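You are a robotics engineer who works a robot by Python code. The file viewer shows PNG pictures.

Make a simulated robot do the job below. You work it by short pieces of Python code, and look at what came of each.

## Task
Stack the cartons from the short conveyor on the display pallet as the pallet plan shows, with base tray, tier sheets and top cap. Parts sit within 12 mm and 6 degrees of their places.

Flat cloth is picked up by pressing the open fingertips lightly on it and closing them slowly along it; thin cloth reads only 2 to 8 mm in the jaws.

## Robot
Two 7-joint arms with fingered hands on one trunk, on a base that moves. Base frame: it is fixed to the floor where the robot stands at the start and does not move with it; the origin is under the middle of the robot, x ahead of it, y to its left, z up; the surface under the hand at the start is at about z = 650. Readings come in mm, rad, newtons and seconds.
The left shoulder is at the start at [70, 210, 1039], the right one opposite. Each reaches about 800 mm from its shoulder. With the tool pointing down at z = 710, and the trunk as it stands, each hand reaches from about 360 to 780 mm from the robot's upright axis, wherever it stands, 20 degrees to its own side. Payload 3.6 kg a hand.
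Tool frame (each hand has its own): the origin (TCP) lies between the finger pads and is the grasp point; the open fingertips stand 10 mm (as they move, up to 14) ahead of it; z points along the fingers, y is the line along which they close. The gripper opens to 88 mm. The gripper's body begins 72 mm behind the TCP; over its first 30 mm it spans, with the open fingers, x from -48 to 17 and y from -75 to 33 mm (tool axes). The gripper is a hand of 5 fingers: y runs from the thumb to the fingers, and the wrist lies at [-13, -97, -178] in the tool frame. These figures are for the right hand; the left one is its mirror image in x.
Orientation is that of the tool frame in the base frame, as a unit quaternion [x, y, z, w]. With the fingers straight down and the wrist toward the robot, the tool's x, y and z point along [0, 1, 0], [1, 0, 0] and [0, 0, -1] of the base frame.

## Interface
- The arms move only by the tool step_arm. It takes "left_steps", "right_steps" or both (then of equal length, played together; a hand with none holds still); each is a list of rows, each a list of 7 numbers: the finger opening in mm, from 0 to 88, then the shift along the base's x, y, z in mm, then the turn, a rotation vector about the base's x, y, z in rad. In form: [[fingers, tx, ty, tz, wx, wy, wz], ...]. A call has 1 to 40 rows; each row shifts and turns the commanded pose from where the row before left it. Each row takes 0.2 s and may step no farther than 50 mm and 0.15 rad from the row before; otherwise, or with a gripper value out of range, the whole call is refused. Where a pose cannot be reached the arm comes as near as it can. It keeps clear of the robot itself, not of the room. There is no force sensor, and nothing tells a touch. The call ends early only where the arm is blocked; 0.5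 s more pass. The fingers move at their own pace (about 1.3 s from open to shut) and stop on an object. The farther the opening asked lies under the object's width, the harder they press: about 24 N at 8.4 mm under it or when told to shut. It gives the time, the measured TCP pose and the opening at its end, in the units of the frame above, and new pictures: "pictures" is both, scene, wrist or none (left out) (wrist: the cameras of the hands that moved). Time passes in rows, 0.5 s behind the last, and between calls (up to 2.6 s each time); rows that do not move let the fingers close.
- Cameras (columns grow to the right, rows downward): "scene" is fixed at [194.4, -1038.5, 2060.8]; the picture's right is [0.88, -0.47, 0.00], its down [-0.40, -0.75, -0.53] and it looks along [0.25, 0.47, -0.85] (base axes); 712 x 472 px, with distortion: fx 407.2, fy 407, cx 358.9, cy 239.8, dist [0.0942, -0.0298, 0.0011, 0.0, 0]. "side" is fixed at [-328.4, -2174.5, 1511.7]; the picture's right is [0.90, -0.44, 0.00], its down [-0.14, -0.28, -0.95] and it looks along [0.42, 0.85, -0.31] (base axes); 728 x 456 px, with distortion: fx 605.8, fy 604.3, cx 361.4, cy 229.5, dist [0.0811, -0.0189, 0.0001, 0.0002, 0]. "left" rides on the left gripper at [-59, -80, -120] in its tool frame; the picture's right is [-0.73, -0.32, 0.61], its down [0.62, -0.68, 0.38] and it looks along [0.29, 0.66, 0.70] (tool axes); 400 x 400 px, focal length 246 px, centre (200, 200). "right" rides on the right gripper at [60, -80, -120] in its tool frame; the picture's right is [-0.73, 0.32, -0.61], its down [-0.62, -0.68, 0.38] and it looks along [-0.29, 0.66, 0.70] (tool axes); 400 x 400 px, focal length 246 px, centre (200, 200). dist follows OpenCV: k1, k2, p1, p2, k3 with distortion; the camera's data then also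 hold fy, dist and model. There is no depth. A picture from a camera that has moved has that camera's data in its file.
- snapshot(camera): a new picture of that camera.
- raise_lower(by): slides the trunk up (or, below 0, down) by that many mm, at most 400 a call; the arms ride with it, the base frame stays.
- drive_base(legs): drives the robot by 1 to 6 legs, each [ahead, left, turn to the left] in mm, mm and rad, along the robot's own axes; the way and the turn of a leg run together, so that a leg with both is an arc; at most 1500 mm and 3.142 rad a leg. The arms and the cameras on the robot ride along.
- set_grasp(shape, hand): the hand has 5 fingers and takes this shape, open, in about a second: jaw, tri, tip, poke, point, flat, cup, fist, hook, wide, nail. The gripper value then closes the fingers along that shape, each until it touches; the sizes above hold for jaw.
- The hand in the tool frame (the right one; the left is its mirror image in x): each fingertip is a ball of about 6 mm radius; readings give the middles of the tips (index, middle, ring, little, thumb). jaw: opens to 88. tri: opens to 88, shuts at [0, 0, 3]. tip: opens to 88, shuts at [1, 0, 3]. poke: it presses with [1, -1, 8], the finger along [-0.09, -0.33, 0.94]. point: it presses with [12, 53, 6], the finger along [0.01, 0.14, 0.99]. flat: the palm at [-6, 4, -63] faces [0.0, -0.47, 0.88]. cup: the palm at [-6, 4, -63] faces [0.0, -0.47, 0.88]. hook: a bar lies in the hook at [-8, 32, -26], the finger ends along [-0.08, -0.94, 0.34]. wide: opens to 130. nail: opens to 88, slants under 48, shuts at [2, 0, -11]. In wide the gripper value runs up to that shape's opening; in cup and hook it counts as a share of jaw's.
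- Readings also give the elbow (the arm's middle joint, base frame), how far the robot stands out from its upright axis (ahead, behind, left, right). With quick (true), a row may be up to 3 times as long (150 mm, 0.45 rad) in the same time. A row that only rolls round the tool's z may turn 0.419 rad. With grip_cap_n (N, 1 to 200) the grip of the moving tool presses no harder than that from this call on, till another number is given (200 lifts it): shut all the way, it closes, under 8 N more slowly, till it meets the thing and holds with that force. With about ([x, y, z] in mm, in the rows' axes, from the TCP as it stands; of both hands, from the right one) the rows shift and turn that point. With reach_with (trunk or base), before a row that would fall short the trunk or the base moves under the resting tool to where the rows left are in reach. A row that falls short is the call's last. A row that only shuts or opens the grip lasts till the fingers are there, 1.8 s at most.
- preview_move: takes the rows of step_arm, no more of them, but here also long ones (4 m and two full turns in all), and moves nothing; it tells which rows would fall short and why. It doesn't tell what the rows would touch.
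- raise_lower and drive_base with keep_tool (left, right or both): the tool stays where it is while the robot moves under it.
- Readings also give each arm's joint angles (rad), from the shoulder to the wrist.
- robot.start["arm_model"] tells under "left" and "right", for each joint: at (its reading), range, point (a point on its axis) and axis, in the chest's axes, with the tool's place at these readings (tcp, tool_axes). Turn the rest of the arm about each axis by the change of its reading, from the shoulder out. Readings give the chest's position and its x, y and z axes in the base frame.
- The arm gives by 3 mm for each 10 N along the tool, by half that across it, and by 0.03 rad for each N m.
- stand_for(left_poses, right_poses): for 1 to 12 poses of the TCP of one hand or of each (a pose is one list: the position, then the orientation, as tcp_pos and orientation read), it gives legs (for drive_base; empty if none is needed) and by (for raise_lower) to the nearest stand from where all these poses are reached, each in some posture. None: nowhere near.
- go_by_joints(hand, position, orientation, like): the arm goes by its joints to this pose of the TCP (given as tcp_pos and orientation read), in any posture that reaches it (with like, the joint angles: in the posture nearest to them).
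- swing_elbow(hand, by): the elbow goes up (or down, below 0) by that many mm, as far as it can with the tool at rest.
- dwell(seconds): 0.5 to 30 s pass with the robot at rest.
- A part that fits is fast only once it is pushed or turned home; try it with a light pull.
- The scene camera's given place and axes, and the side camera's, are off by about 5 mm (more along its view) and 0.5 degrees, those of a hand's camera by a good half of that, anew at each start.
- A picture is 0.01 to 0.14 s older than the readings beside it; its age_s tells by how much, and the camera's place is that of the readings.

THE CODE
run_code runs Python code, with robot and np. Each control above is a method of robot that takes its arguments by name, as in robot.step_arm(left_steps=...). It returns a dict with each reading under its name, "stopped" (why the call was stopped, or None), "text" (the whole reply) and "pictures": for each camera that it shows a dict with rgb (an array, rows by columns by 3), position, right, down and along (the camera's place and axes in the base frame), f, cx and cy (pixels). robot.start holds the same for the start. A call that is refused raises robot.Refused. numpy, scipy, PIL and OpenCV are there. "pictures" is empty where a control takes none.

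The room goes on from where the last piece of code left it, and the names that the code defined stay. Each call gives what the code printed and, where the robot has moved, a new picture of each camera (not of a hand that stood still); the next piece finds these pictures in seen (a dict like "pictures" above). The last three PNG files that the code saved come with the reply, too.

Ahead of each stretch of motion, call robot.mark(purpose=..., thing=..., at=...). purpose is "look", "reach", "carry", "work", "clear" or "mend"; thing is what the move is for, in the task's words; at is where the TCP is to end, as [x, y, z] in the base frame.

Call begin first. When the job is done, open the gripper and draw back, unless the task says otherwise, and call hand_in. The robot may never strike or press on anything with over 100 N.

Request:
begin()

```text
The code runs in /workdir/runs/start0.
time: 0.0
left_tcp_pos: [537.9, 83.6, 1002.0]
left_orientation: [0.707, 0.707, -0.001, -0.001]
left_opening: 87.9
left_shape: jaw
left_fingertips: [[-5.4, 49.1, 2.6], [9.2, 50.6, 1.8], [23.1, 50.1, -0.3], [36.8, 47.4, -15.6], [0.1, -50.2, 0.8]]
left_joint angles: [2.018, 0.604, -1.67, 1.834, 1.353, -1.412, 1.257]
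left_elbow: [315.2, 360.5, 1153.5]
right_tcp_pos: [421.4, -347.1, 936.8]
right_orientation: [0.706, 0.708, 0.0, -0.001]
right_opening: 87.5
right_shape: jaw
right_fingertips: [[5.2, 49.3, 2.5], [-9.4, 49.6, 2.7], [-23.8, 50.4, -0.6], [-36.0, 48.5, -15.6], [0.1, -50.1, 1.3]]
right_joint angles: [0.316, 1.904, -0.202, 2.281, 1.461, -0.953, 0.766]
right_elbow: [67.7, -502.5, 1136.9]
trunk travel left (down, up): [-575.0, 365.0]
robot x, y, heading: [2.8, -0.5, 0.001]
stands out: [601.0, 267.0, 422.0, 579.0]
chest position: [2.2, 0.0, 1039.7]
chest axes: [[1.0, 0.0, -0.0022], [0.0, 1.0, 0.0009], [0.0022, -0.0009, 1.0]]
at 0 s; pictures: scene, right, left, side
```

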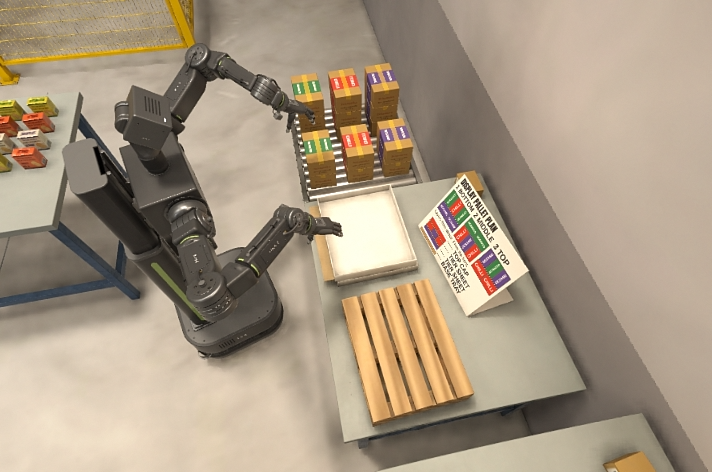

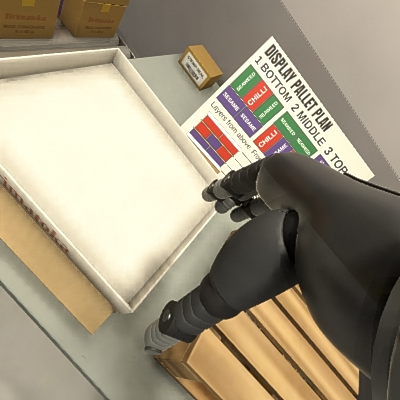

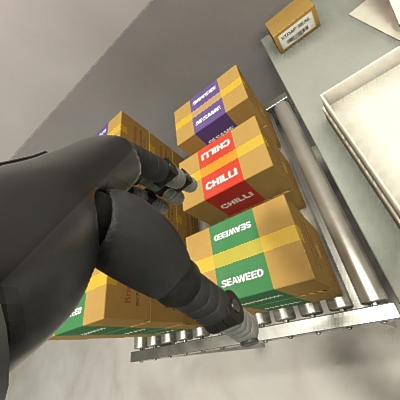

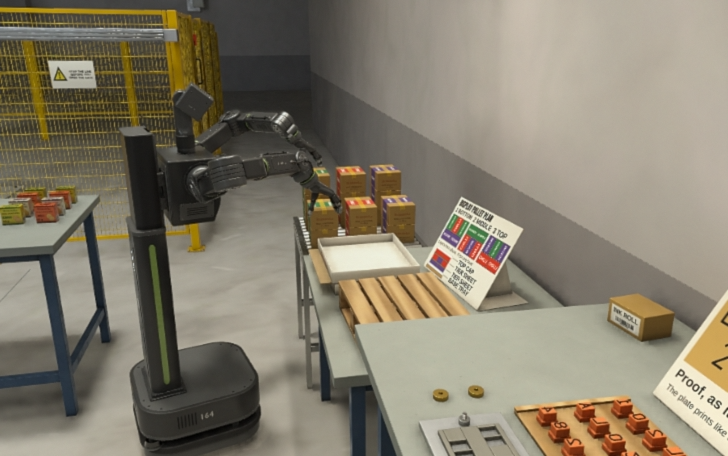

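```python
import cv2, numpy as np, json, os
from PIL import Image
print(robot.start.keys())
P=robot.start['pictures']
for k,v in P.items():
    print(k,{a:(b if a!='rgb' else b.shape) for a,b in v.items()})
def crop(img,box,s,name):
    im=Image.fromarray(np.array(img)).crop(box); im=im.resize((im.width*s,im.height*s),Image.LANCZOS); im.save(name)
crop(P['scene']['rgb'],(400,160,540,330),7,'a.png')
crop(P['right']['rgb'],(160,20,400,240),5,'b.png')
crop(P['side']['rgb'],(410,185,540,320),8,'c.png')
print(robot.start['arm_model'])
print(os.listdir('.'))
```

```text
dict_keys(['stopped', 'text', 'time', 'left_tcp_pos', 'left_orientation', 'left_opening', 'left_shape', 'left_fingertips', 'left_joint angles', 'left_elbow', 'right_tcp_pos', 'right_orientation', 'right_opening', 'right_shape', 'right_fingertips', 'right_joint angles', 'right_elbow', 'trunk travel left (down, up)', 'robot x, y, heading', 'stands out', 'chest position', 'chest axes', 'pictures', 'arm_model'])
scene {'position': array([  194.4, -1038.5,  2060.8]), 'right': array([ 0.881 , -0.4731,  0.    ]), 'down': array([-0.4009, -0.7467, -0.5307]), 'along': array([ 0.2511,  0.4676, -0.8476]), 'f': 407.2, 'cx': 358.9, 'cy': 239.8, 'fy': 407.0, 'dist': array([ 0.0942, -0.0298,  0.0011,  0.    ,  0.    ]), 'model': 'radial', 'age_s': 0.077, 'rgb': (472, 712, 3)}
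right {'position': array([ 341.8, -287.9, 1057. ]), 'right': array([ 0.3239, -0.7255,  0.6073]), 'down': array([-0.6815, -0.6241, -0.3821]), 'along': array([ 0.6562, -0.29  , -0.6967]), 'f': 245.5, 'cx': 200.0, 'cy': 200.0, 'age_s': 0.028, 'rgb': (400, 400, 3)}
left {'position': array([ 459.1,   23.7, 1123. ]), 'right': array([-0.3244, -0.7261, -0.6063]), 'down': array([-0.6823,  0.6235, -0.3817]), 'along': array([ 0.6552,  0.2899, -0.6977]), 'f': 245.5, 'cx': 200.0, 'cy': 200.0, 'age_s': 0.047, 'rgb': (400, 400, 3)}
side {'position': array([ -328.4, -2174.5,  1511.7]), 'right': array([ 0.8965, -0.443 ,  0.    ]), 'down': array([-0.138 , -0.2792, -0.9503]), 'along': array([ 0.421 ,  0.8519, -0.3115]), 'f': 605.8, 'cx': 361.4, 'cy': 229.5, 'fy': 604.3, 'dist': array([ 0.0811, -0.0189,  0.0001,  0.0002,  0.    ]), 'model': 'radial', 'age_s': 0.118, 'rgb': (456, 728, 3)}
{'left': {'at': [2.01708, 0.60371, -1.66941, 1.83469, 1.3535, -1.4118, 1.25716], 'range': [[-1.15192, 2.96706], [-0.40143, 2.56563], [-2.56563, 2.56563], [0.03491, 2.51327], [-2.86234, 2.86234], [-1.41372, 1.41372], [-3.00197, 3.00197]], 'point': [[67.7, 143.3, 0.2], [67.7, 211.2, 0.1], [136.0, 263.5, 32.9], [311.3, 361.6, 114.0], [368.0, 283.9, 130.7], [435.1, 98.0, 142.3], [468.4, 98.0, 98.5]], 'axis': [[0.0, -1.0, 0.0009], [-0.4336, 0.0008, 0.9011], [-0.7418, -0.5681, -0.3565], [0.3811, 0.0803, -0.921], [-0.3392, 0.9389, -0.0585], [-0.7576, -0.3095, -0.5746], [-0.6043, 0.0, 0.7968]], 'slides': [False, False, False, False, False, False, False], 'tcp': [532.6, 85.3, -35.2], 'tool_axes': [[-0.0008, 1.0, -0.0006], [1.0, 0.0008, 0.0031], [0.0031, -0.0006, -1.0]]}, 'right': {'at': [0.31643, 1.90415, -0.20228, 2.2808, 1.46102, -0.95295, 0.76637], 'range': [[-1.15192, 2.96706], [-0.40143, 2.56563], [-2.56563, 2.56563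], [0.03491, 2.51327], [-2.86234, 2.86234], [-1.41372, 1.41372], [-3.00197, 3.00197]], 'point': [[67.7, -141.4, 0.4], [67.7, -209.4, 0.5], [58.3, -296.3, 29.2], [65.1, -501.1, 99.7], [157.8, -470.4, 99.0], [319.6, -358.3, 77.8], [352.9, -358.3, 34.0]], 'axis': [[0.0, -1.0, 0.0009], [-0.9497, -0.0003, -0.3133], [-0.1025, -0.9447, 0.3116], [-0.0991, 0.3213, 0.9418], [0.8174, 0.566, -0.1071], [0.5532, -0.7194, 0.42], [0.6045, -0.0003, -0.7966]], 'slides': [False, False, False, False, False, False, False], 'tcp': [417.1, -345.8, -99.7], 'tool_axes': [[-0.001, 1.0, -0.0011], [1.0, 0.001, 0.0033], [0.0033, -0.0011, -1.0]]}}
['now.json', '.link', '.new', 'a.png', '.mark', 'c.png', '.shown', 'printed.txt', 'pics', 'b.png']
at 0 s; pictures: a.png, b.png, c.png
```

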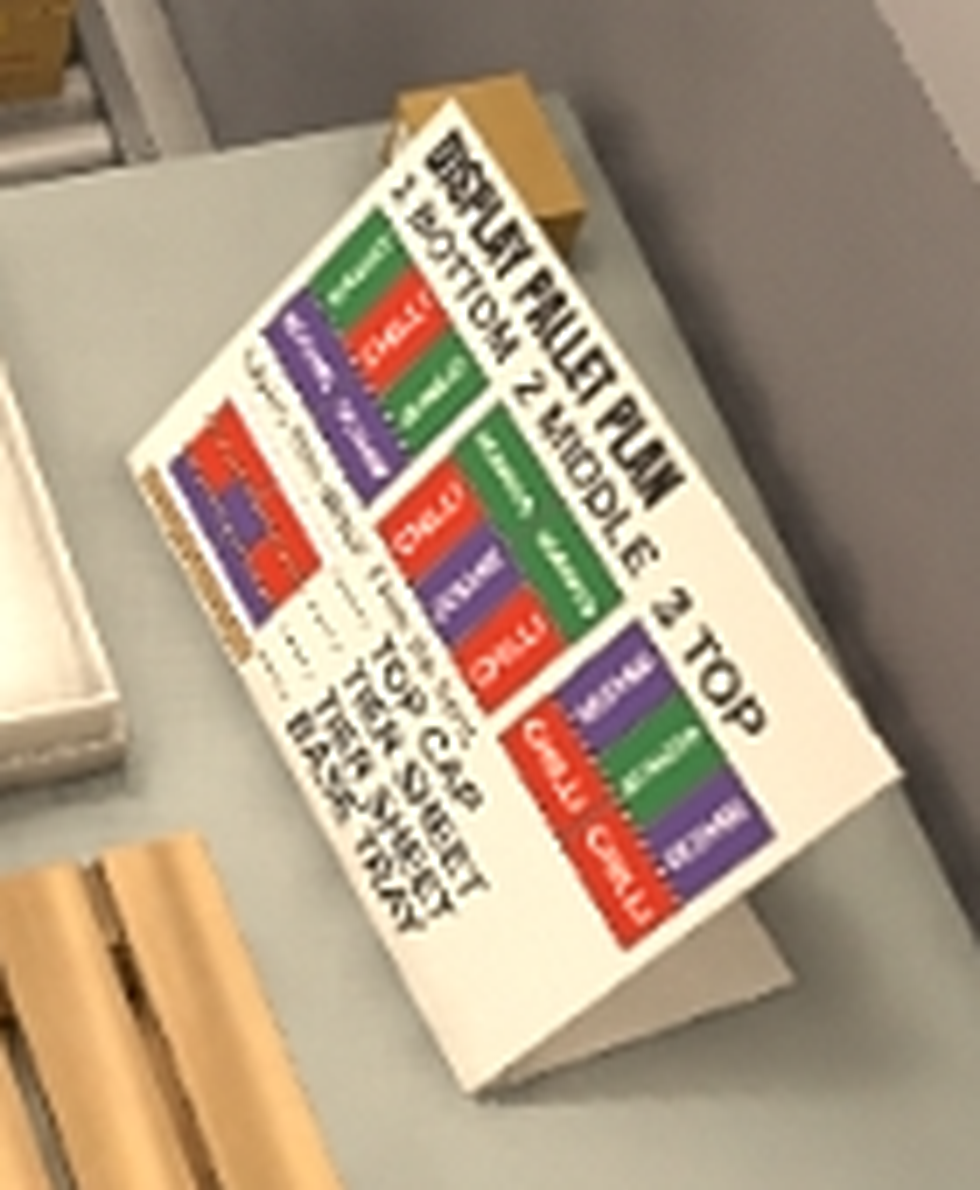

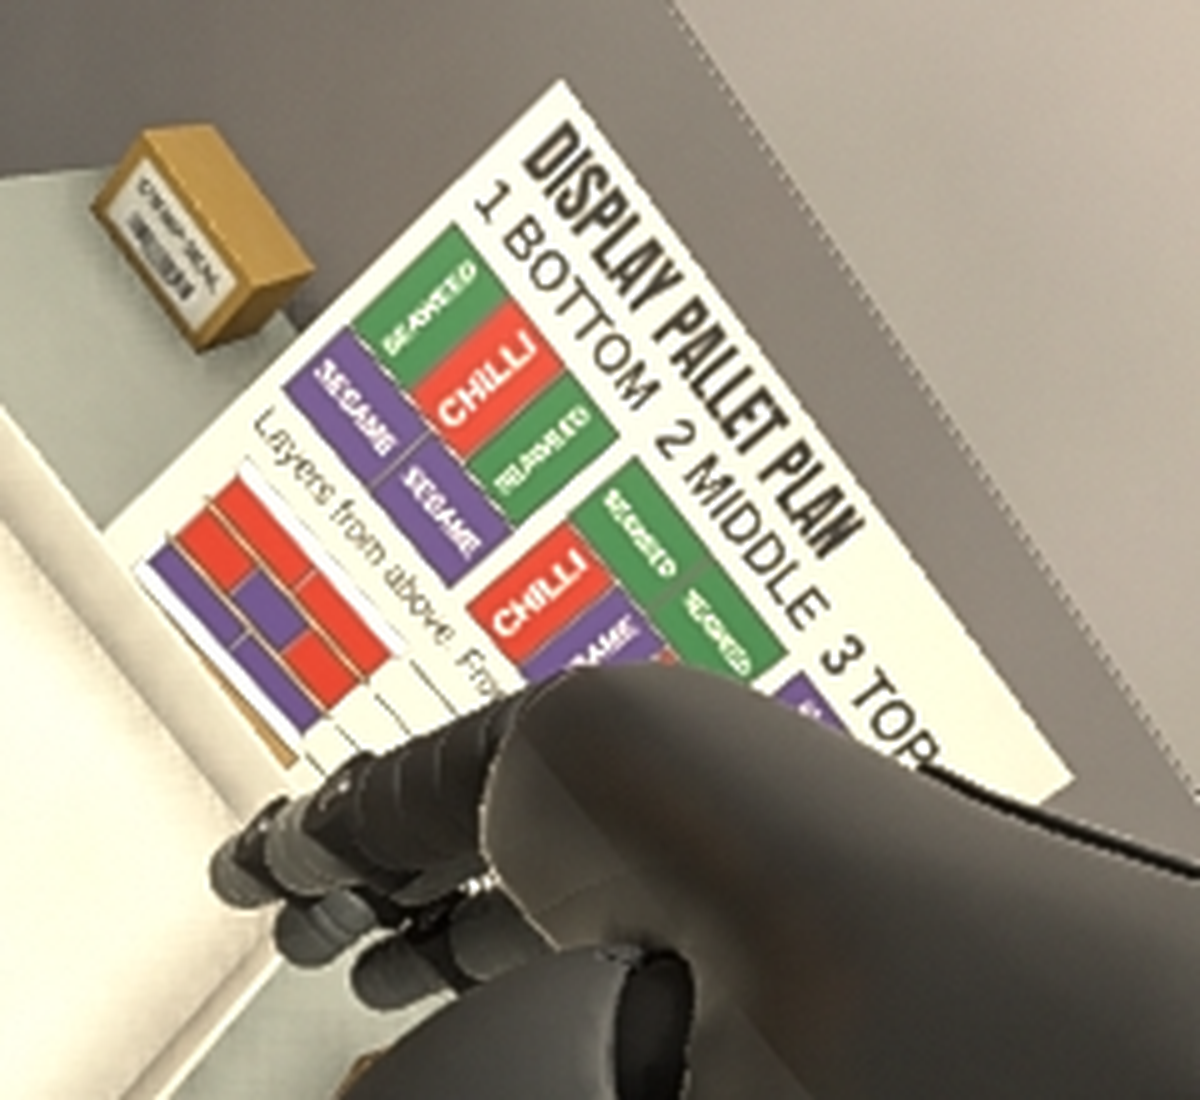

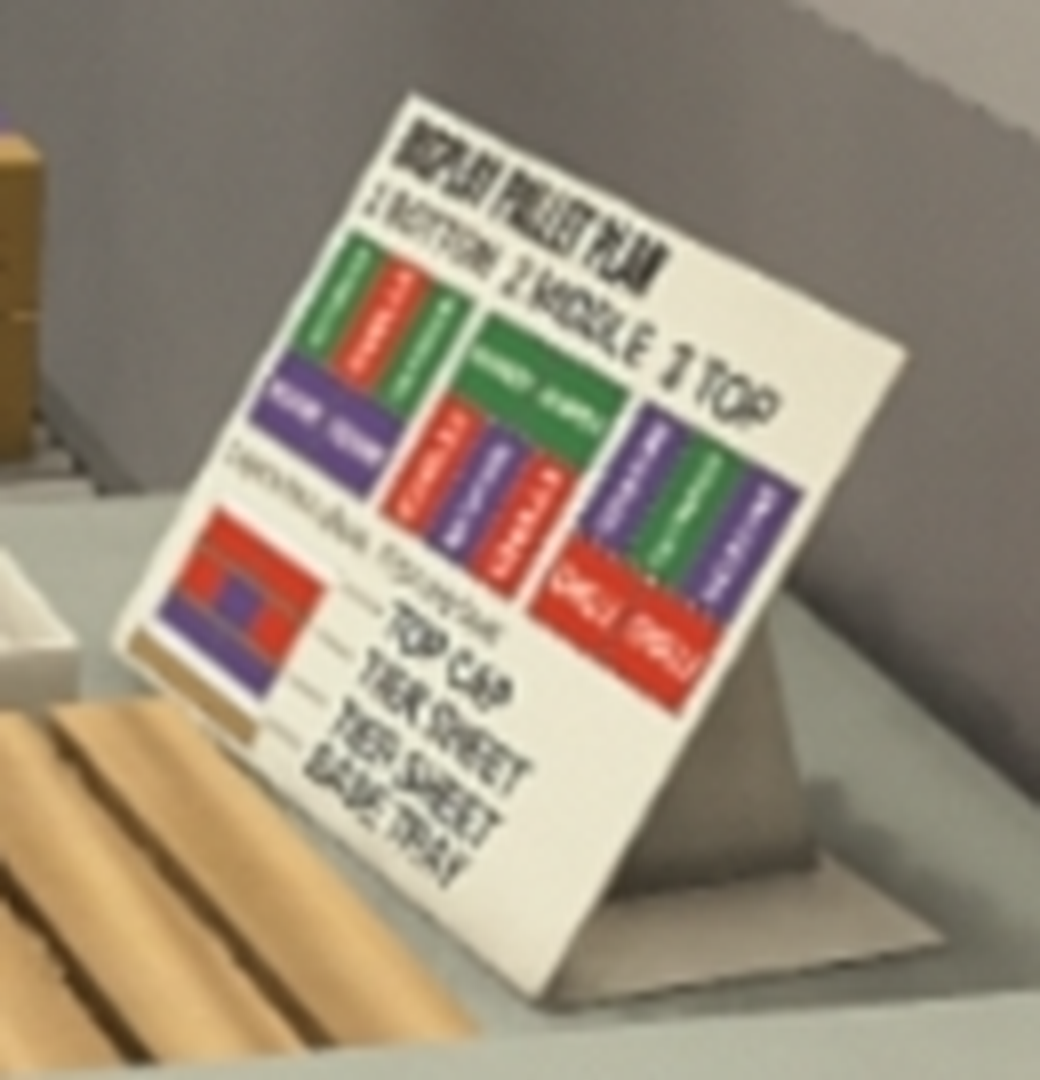

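```python
crop(P['scene']['rgb'],(280,50,430,210),7,'a.png')
crop(P['scene']['rgb'],(295,175,435,300),8,'b.png')
crop(P['side']['rgb'],(290,150,480,340),6,'c.png')
```

```text
at 0 s; pictures: a.png, b.png, c.png
```

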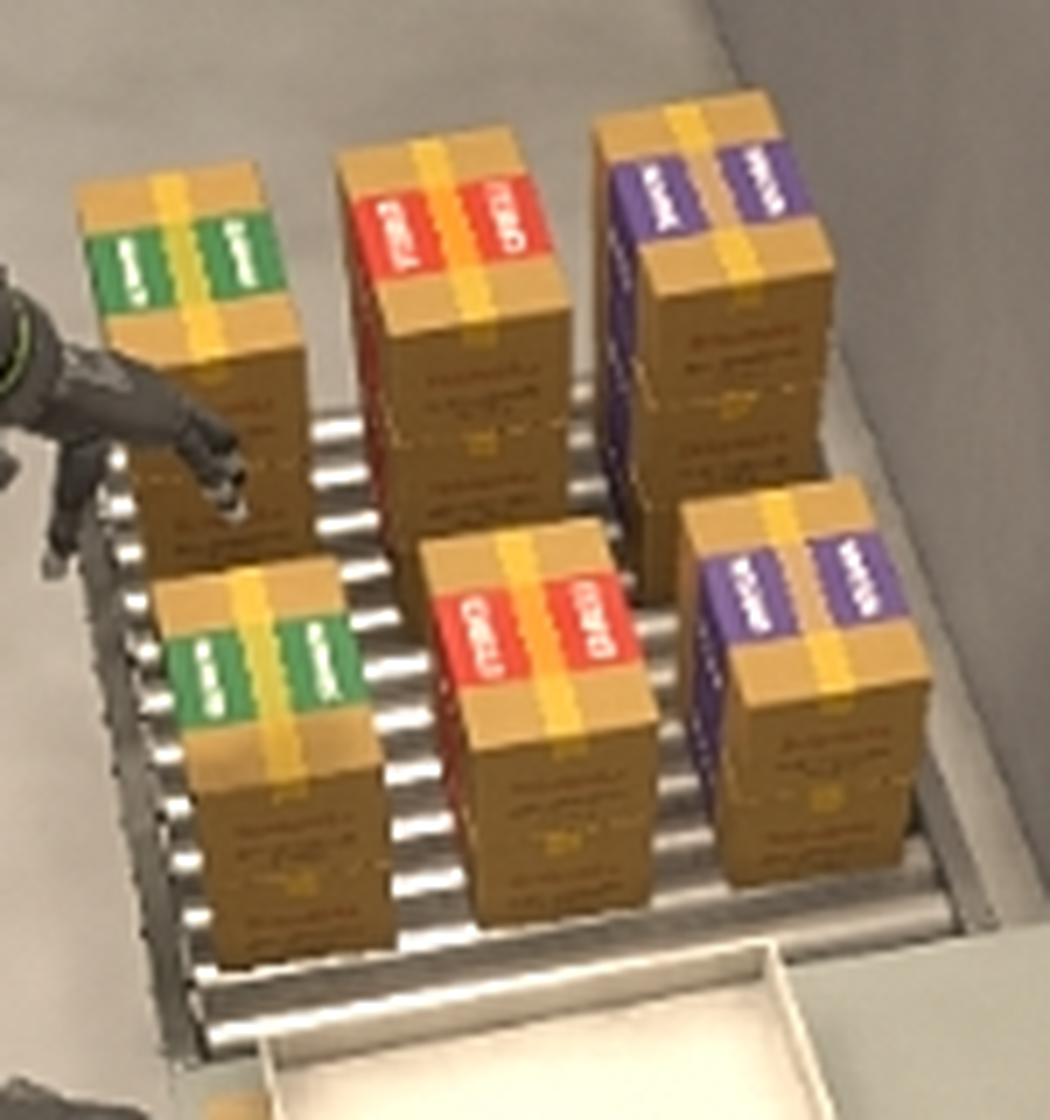

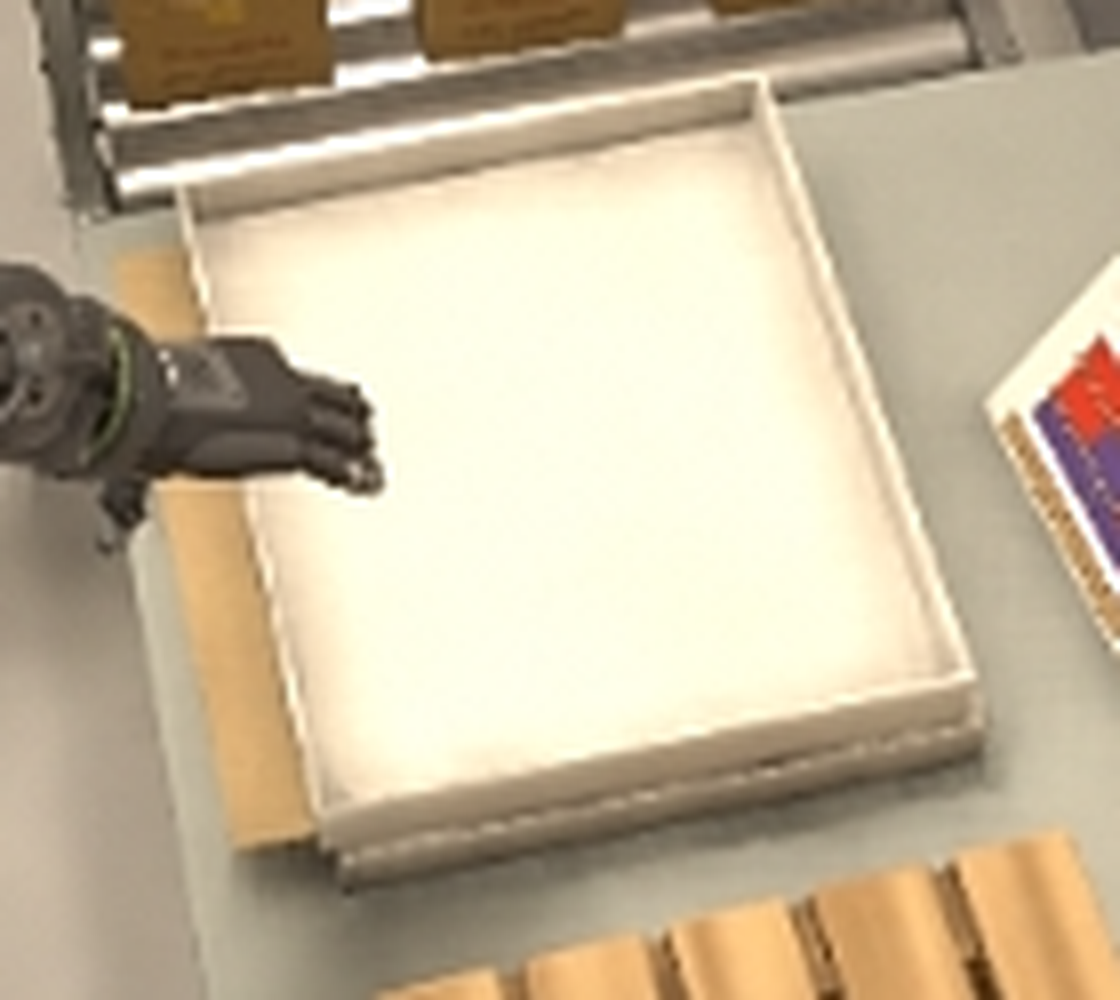

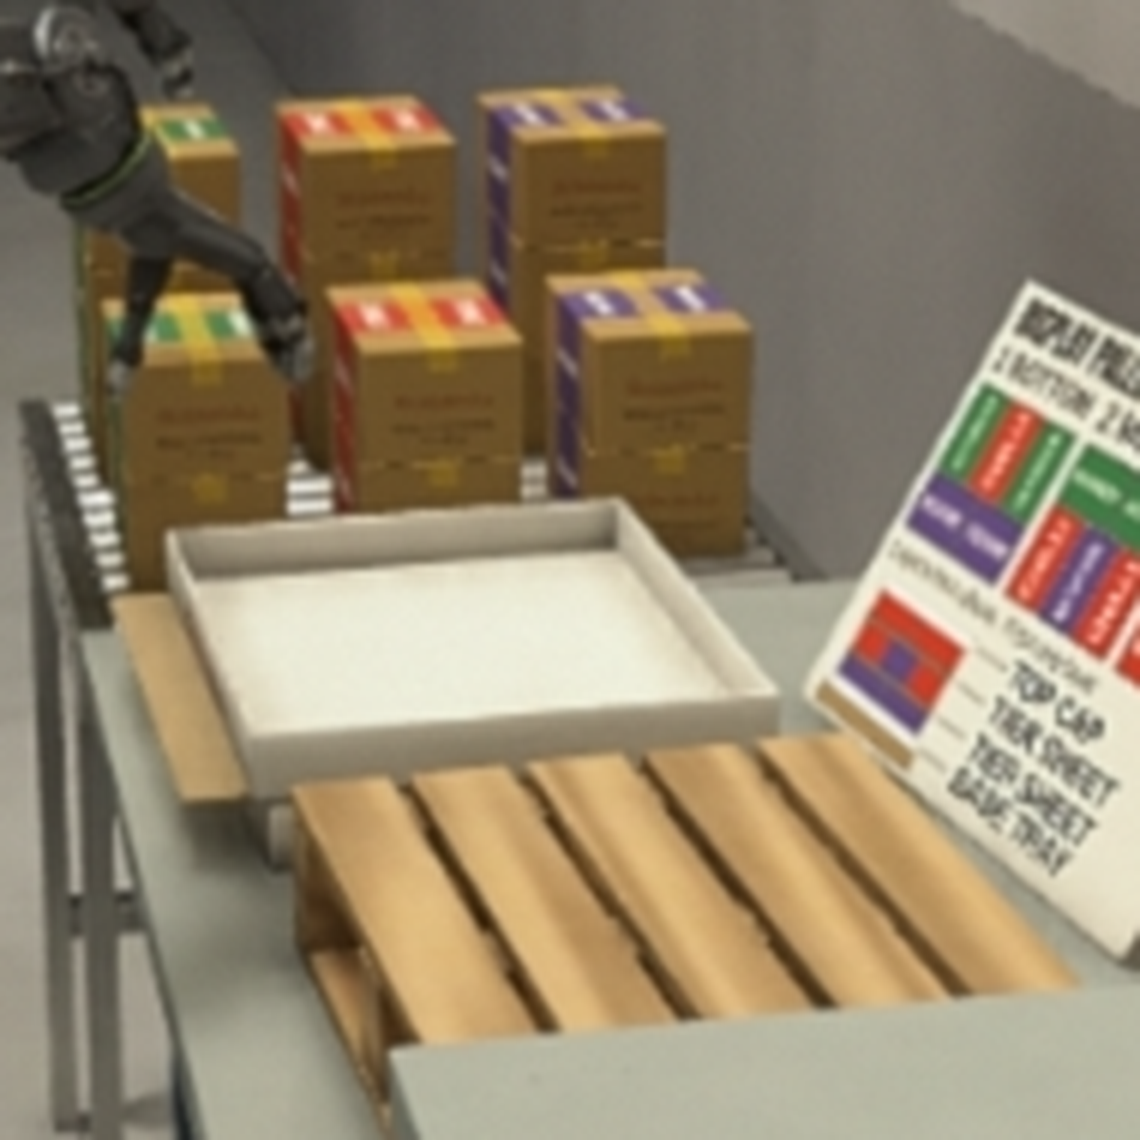

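```python
crop(P['left']['rgb'],(0,0,400,400),3,'a.png')
crop(P['right']['rgb'],(0,0,400,400),3,'b.png')
crop(P['scene']['rgb'],(325,265,495,440),6,'c.png')
```

```text
at 0 s; pictures: a.png, b.png, c.png
```

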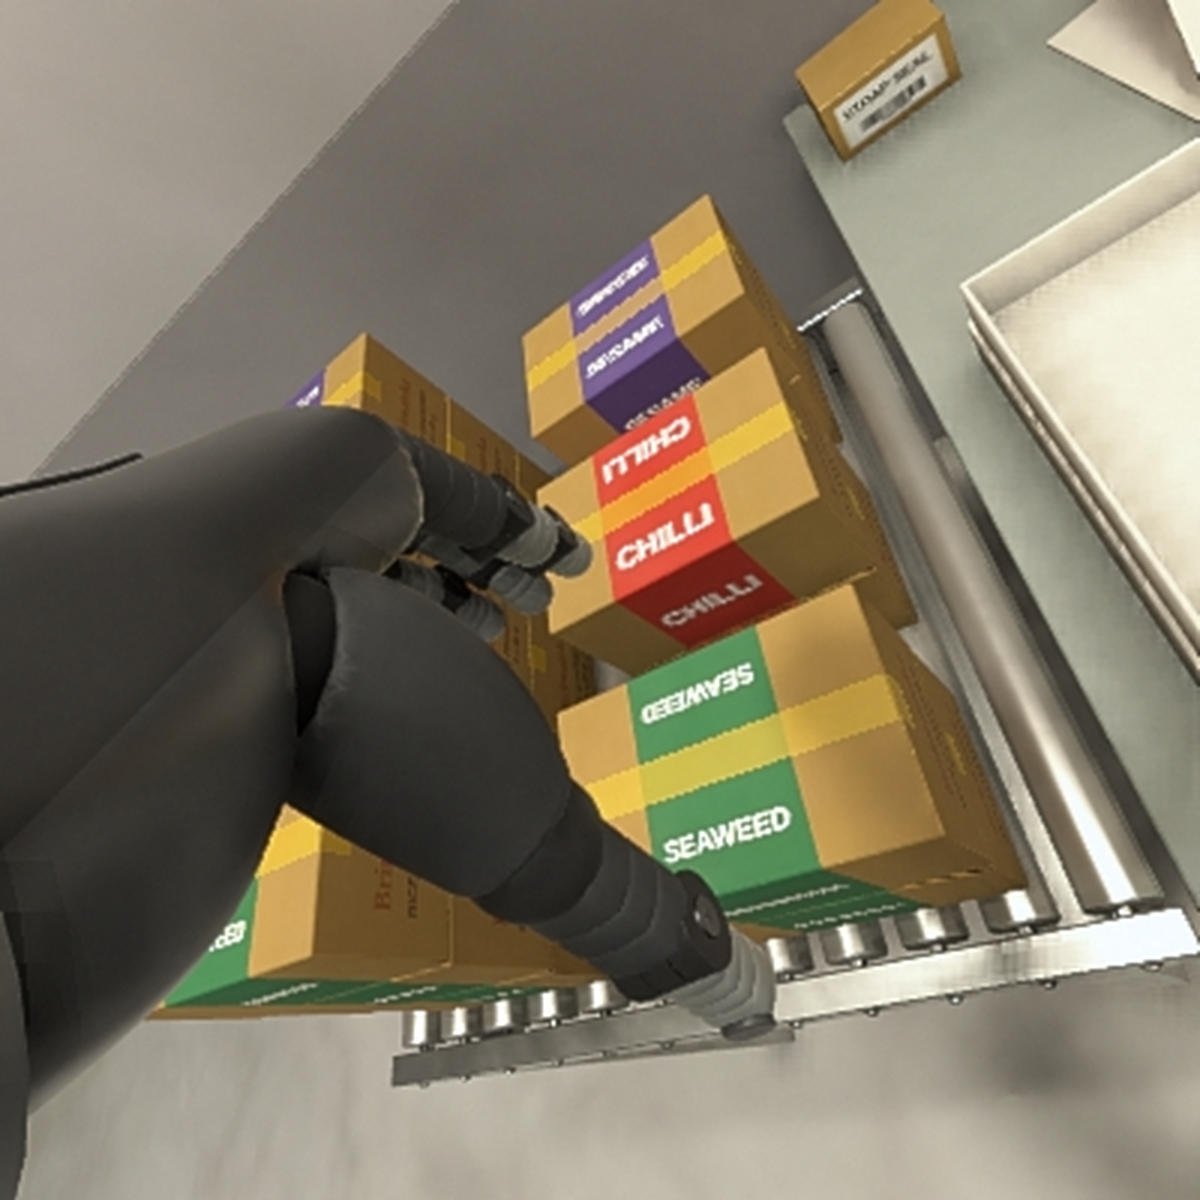

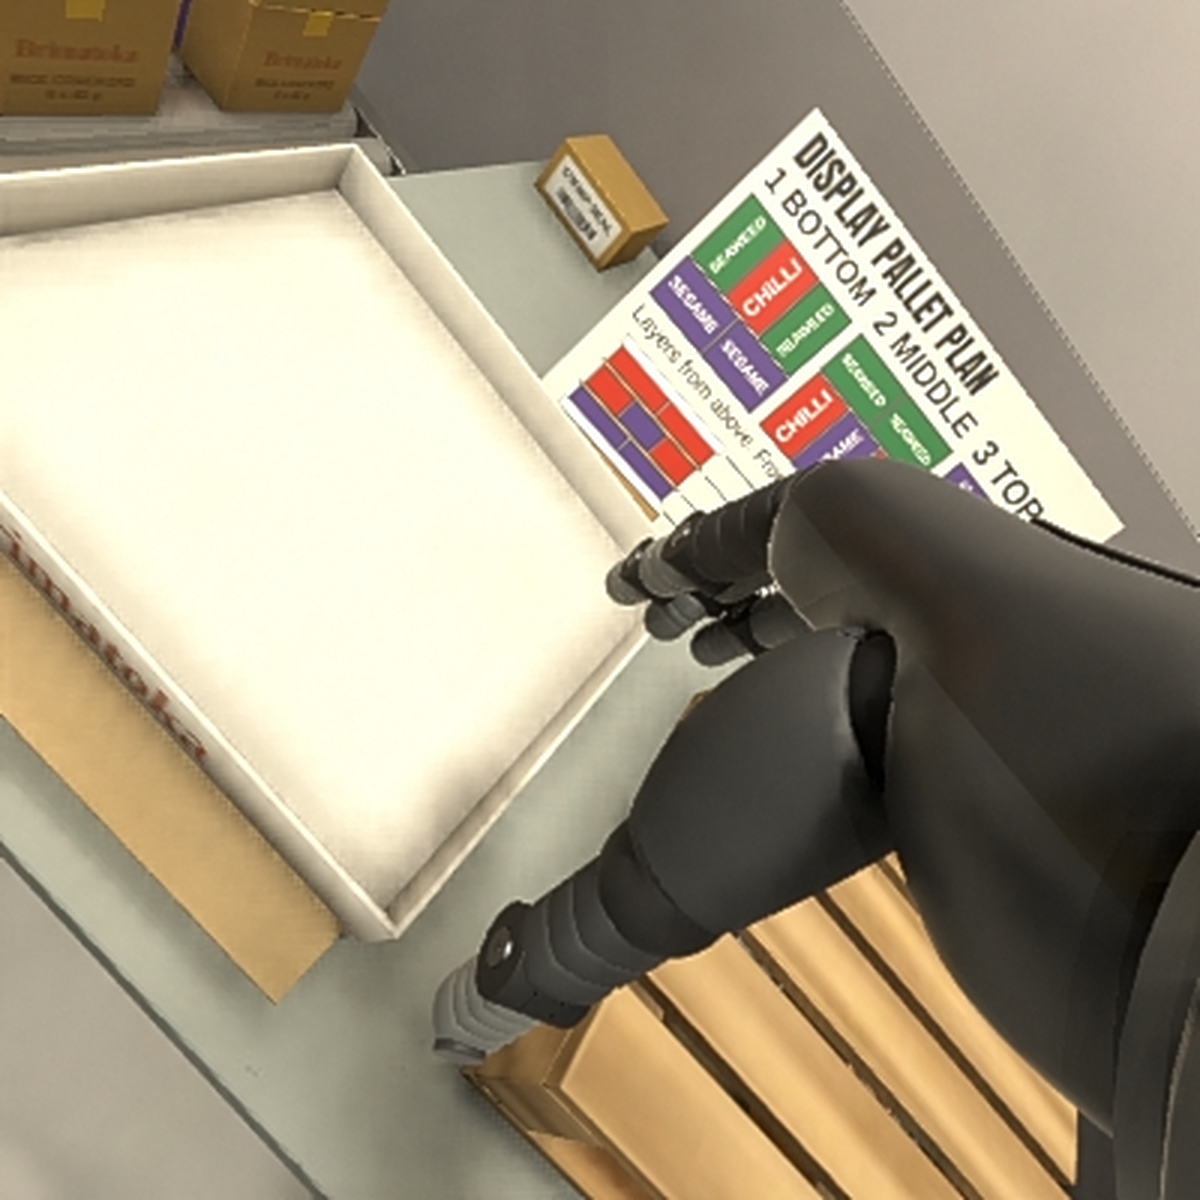

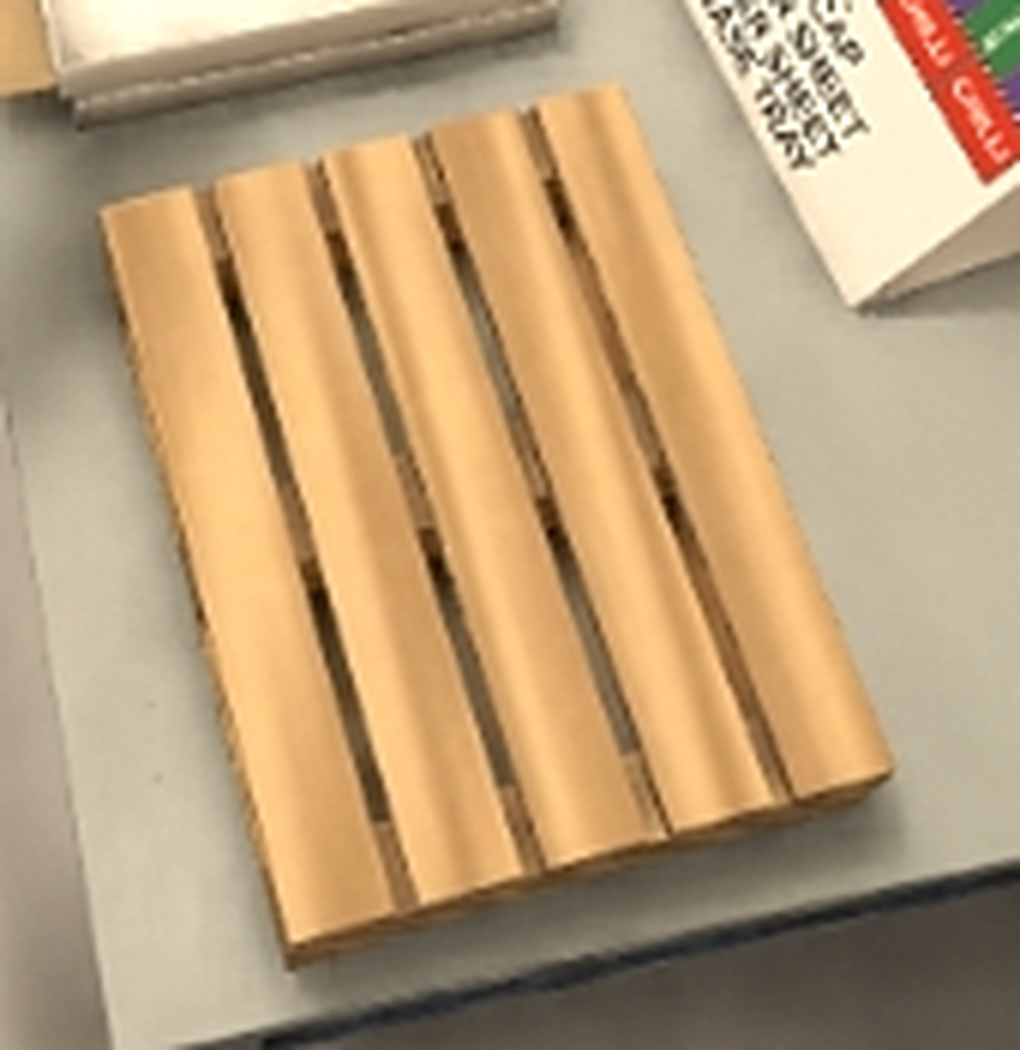

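```python
from scipy.spatial.transform import Rotation as Rot
from scipy.optimize import least_squares
def KD(c):
    K=np.array([[c['f'],0,c['cx']],[0,c.get('fy',c['f']),c['cy']],[0,0,1.]])
    D=np.array(c.get('dist',np.zeros(5)),float)
    return K,D
def camR(c):
    M=np.array([c['right'],c['down'],c['along']],float)
    u,s,vt=np.linalg.svd(M); return u@vt
def proj(c,X):
    X=np.atleast_2d(np.array(X,float)); K,D=KD(c)
    Xc=(X-c['position'])@camR(c).T
    x=Xc[:,0]/Xc[:,2]; y=Xc[:,1]/Xc[:,2]; r2=x*x+y*y
    k=1+D[0]*r2+D[1]*r2**2+D[4]*r2**3
    xd=x*k+2*D[2]*x*y+D[3]*(r2+2*x*x); yd=y*k+D[2]*(r2+2*y*y)+2*D[3]*x*y
    return np.c_[K[0,0]*xd+K[0,2],K[1,1]*yd+K[1,2]]
def ray(c,uv):
    K,D=KD(c); p=cv2.undistortPoints(np.array([[uv]],float),K,D)[0,0]
    d=camR(c).T@np.array([p[0],p[1],1]); return d/np.linalg.norm(d)
def onz(c,uv,z):
    d=ray(c,uv); return c['position']+d*(z-c['position'][2])/d[2]
def tri(obs):
    A=np.zeros((3,3)); b=np.zeros(3)
    for c,uv in obs:
        d=ray(c,uv); M=np.eye(3)-np.outer(d,d); A+=M; b+=M@c['position']
    X=np.linalg.solve(A,b)
    return X,[np.round(proj(c,X)[0]-uv,1).tolist() for c,uv in obs]
def px(x,y,x0,y0,s): return (x0+x/s-0.5,y0+y/s-0.5)
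np.set_printoptions(precision=1,suppress=True)
S,D_,L,R=P['scene'],P['side'],P['left'],P['right']
sa=lambda x,y:px(x,y,280,50,7); sb=lambda x,y:px(x,y,295,175,8); sc=lambda x,y:px(x,y,325,265,6)
dc=lambda x,y:px(x,y,290,150,6); w3=lambda x,y:px(x,y,0,0,3)
T={
'tray far left top':[(S,sb(765,74)),(D_,dc(622,499)),(L,w3(962,287)),(R,w3(357,144))],
'tray near right top':[(S,sb(322,814)),(D_,dc(248,737)),(R,w3(390,939))],
'tray far right top':[(S,sb(976,677)),(D_,dc(779,693))],
'tray near left top':[(S,sb(177,186)),(D_,dc(166,531))],
'sheet near right':[(S,sb(237,851)),(D_,dc(184,802)),(R,w3(276,1003))],
'sheet near left':[(S,sb(114,257)),(D_,dc(113,598))],
'pallet near left':[(S,sc(100,211)),(D_,dc(295,789)),(R,w3(561,1086))],
'pallet far left':[(S,sc(622,85)),(D_,dc(850,733))],
'seaweed1 far right':[(S,sa(381,760)),(L,w3(851,584))],
'seaweed1 near right':[(S,sa(198,794)),(L,w3(942,866)),(D_,dc(128,369))],
'seaweed1 far left':[(S,sa(336,555)),(L,w3(558,714))],
'chilli1 far right':[(S,sa(657,719)),(L,w3(766,347)),(D_,dc(521,341))],
'chilli1 near right':[(S,sa(474,752)),(L,w3(819,492)),(D_,dc(362,352))],
'chilli1 near left':[(S,sa(418,542)),(L,w3(550,632)),(D_,dc(327,286))],
'chilli1 far left':[(S,sa(599,516)),(L,w3(538,490)),(D_,dc(478,279))],
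'ses1 far right':[(S,sa(931,677)),(L,w3(707,195)),(D_,dc(752,325))],
'ses1 near right':[(S,sa(746,708)),(L,w3(744,291)),(D_,dc(598,336))],
'ses1 near left':[(S,sa(680,502)),(L,w3(531,436)),(D_,dc(546,276))],
'ses1 far left':[(S,sa(858,476)),(L,w3(523,333)),(D_,dc(697,269))],
'ses2 far right':[(S,sa(836,267)),(L,w3(364,333)),(D_,dc(667,131))],
'ses2 near right':[(S,sa(657,298)),(D_,dc(520,140))],
'ses2 near left':[(S,sa(592,119)),(D_,dc(477,93))],
'chi2 near right':[(S,sa(390,337)),(D_,dc(306,152))],
'chi2 far right':[(S,sa(572,305)),(D_,dc(455,141))],
'sea2 near right':[(L,w3(312,957)),(S,sa(121,378))],
'plan top left':[(S,px(453,97,400,160,7)),(R,px(562,77,160,20,5)),(D_,px(412,91,410,185,8))],
'plan top right':[(S,px(905,773,400,160,7)),(R,px(1077,776,160,20,5)),(D_,px(910,350,410,185,8))],
'plan bot left':[(S,px(127,459,400,160,7)),(D_,px(110,640,410,185,8))],
'plan bot right':[(S,px(472,1094,400,160,7)),(D_,px(537,1000,410,185,8))],
}
for k,o in T.items(): print(k,*tri(o))
for n,uv in dict(tnl=sb(80,232),tnr=(345,442),tfr=(586,389),tfl=px(565,92,400,160,7)).items(): print(n,onz(S,uv,650))
```

```text
tray far left top [ 829.2 -125.4  730.9] [[-0.9, 1.2], [0.0, -0.7], [-2.9, 3.1], [3.9, 0.7]]
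tray near right top [ 429.4 -402.9  727.5] [[-1.6, 1.6], [-0.3, -0.3], [2.9, -6.8]]
tray far right top [ 738.2 -479.5  726.9] [[-0.3, 0.0], [0.3, -0.0]]
tray near left top [532.6 -35.4 722.1] [[-0.4, 0.0], [0.4, 0.0]]
sheet near right [ 394.8 -383.9  687.9] [[-1.0, 1.7], [-0.9, -0.6], [3.1, -7.2]]
sheet near left [494.8 -30.3 678.8] [[-0.3, 0.0], [0.3, 0.0]]
pallet near left [ 410.8 -501.8  737.6] [[-0.4, 1.6], [-1.3, -0.6], [1.3, -6.2]]
pallet far left [ 727.6 -571.8  737.2] [[-0.2, 0.0], [0.2, -0.0]]
seaweed1 far right [651.9  34.7 825. ] [[-0.7, 1.0], [-3.0, -2.2]]
seaweed1 near right [546.5  75.2 805.9] [[-1.9, 1.9], [-7.6, -9.9], [-0.8, -0.4]]
seaweed1 far left [711.4 213.4 809.1] [[-0.2, 0.8], [-1.9, -0.6]]
chilli1 far right [813.4 -10.9 818.2] [[-0.1, 1.5], [-1.2, 1.8], [0.6, -1.3]]
chilli1 near right [706.7  20.6 814.9] [[-0.4, 1.4], [-1.6, 1.7], [0.9, -1.1]]
chilli1 near left [760.2 196.8 811.3] [[-0.1, 0.9], [-1.0, 1.2], [0.6, -0.6]]
chilli1 far left [868.5 161.2 814.3] [[-0.1, 0.9], [-0.1, 1.6], [0.8, -1.0]]
ses1 far right [973.2 -57.4 820.8] [[-0.3, 0.8], [0.1, 1.6], [0.7, -1.1]]
ses1 near right [865.6 -26.4 818.5] [[-0.0, 1.0], [-0.3, 1.7], [0.5, -1.1]]
ses1 near left [918.4 146.8 815.6] [[-0.1, 0.9], [0.4, 2.0], [0.8, -1.3]]
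ses1 far left [1026.9  110.9  818.3] [[0.1, 0.9], [0.9, 2.3], [0.7, -1.6]]
ses2 far right [1051.6  199.2  903.7] [[-0.6, 0.5], [1.8, 1.9], [1.0, -1.5]]
ses2 near right [947.9 243.3 891.5] [[-1.2, 0.1], [1.1, -0.1]]
ses2 near left [996.9 414.8 890.6] [[-0.9, 0.1], [0.8, -0.1]]
chi2 near right [789.7 294.1 887.3] [[-1.0, 0.0], [0.9, -0.0]]
chi2 far right [900.  262.2 891.5] [[-0.9, 0.1], [0.8, -0.0]]
sea2 near right [640.7 368.1 864.8] [[2.7, -1.9], [-0.8, -0.9]]
plan top left [1008.6 -333.4  912.7] [[-0.8, 0.2], [-0.0, -0.1], [0.8, -0.2]]
plan top right [ 946.5 -755.9  915.2] [[-0.6, 0.5], [-0.2, -0.3], [0.5, -0.4]]
plan bot left [ 862.6 -310.5  647.6] [[-0.3, 0.0], [0.4, -0.0]]
plan bot right [ 802.8 -731.7  649.9] [[-0.3, 0.0], [0.4, -0.1]]
tnl [492.9  14.1 650. ]
tnr [ 228.6 -884.7  650. ]
tfr [  990.3 -1108.8   650. ]
tfl [1263.5 -203.8  650. ]
at 0 s; pictures: none, as the robot has not moved
```

```python
def snap(cam,n=4):
    cs=[robot.snapshot(camera=cam)['pictures'][cam] for i in range(n)]
    c=dict(cs[-1]); c['rgb']=np.mean([x['rgb'].astype(np.float32) for x in cs],0).round().astype(np.uint8); return c
S0,D0,L0,R0=snap('scene',6),snap('side',6),snap('left'),snap('right')
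print(L0['position'],R0['position'],L0['along'])
def rect(c,o,ex,ey,W,H,s):
    xs,ys=np.meshgrid(np.arange(int(W*s))/s,np.arange(int(H*s))/s)
    X=np.array(o)+xs.reshape(-1,1)*np.array(ex)+ys.reshape(-1,1)*np.array(ey)
    uv=proj(c,X).astype(np.float32)
    return cv2.remap(c['rgb'],uv[:,0].reshape(xs.shape),uv[:,1].reshape(xs.shape),cv2.INTER_CUBIC)
o=np.array([1008.6,-333.4,912.7]); ex=np.array([946.5,-755.9,915.2])-o; ey=np.array([862.6,-310.5,647.6])-o
W=np.linalg.norm(ex);H=np.linalg.norm(ey);print(W,H); ex/=W;ey/=H
Image.fromarray(np.vstack([rect(c,o,ex,ey,W,H,2.2) for c in (R0,S0)])).save('a.png')
crop(S0['rgb'],(305,255,425,295),10,'b.png')
crop(D0['rgb'],(300,230,380,310),14,'c.png')
```

```text
[ 459.1   23.7 1123. ] [ 341.8 -287.9 1057. ] [ 0.7  0.3 -0.7]
427.04673046400904 303.510164574434
at 0 s; pictures: a.png, b.png, c.png
```

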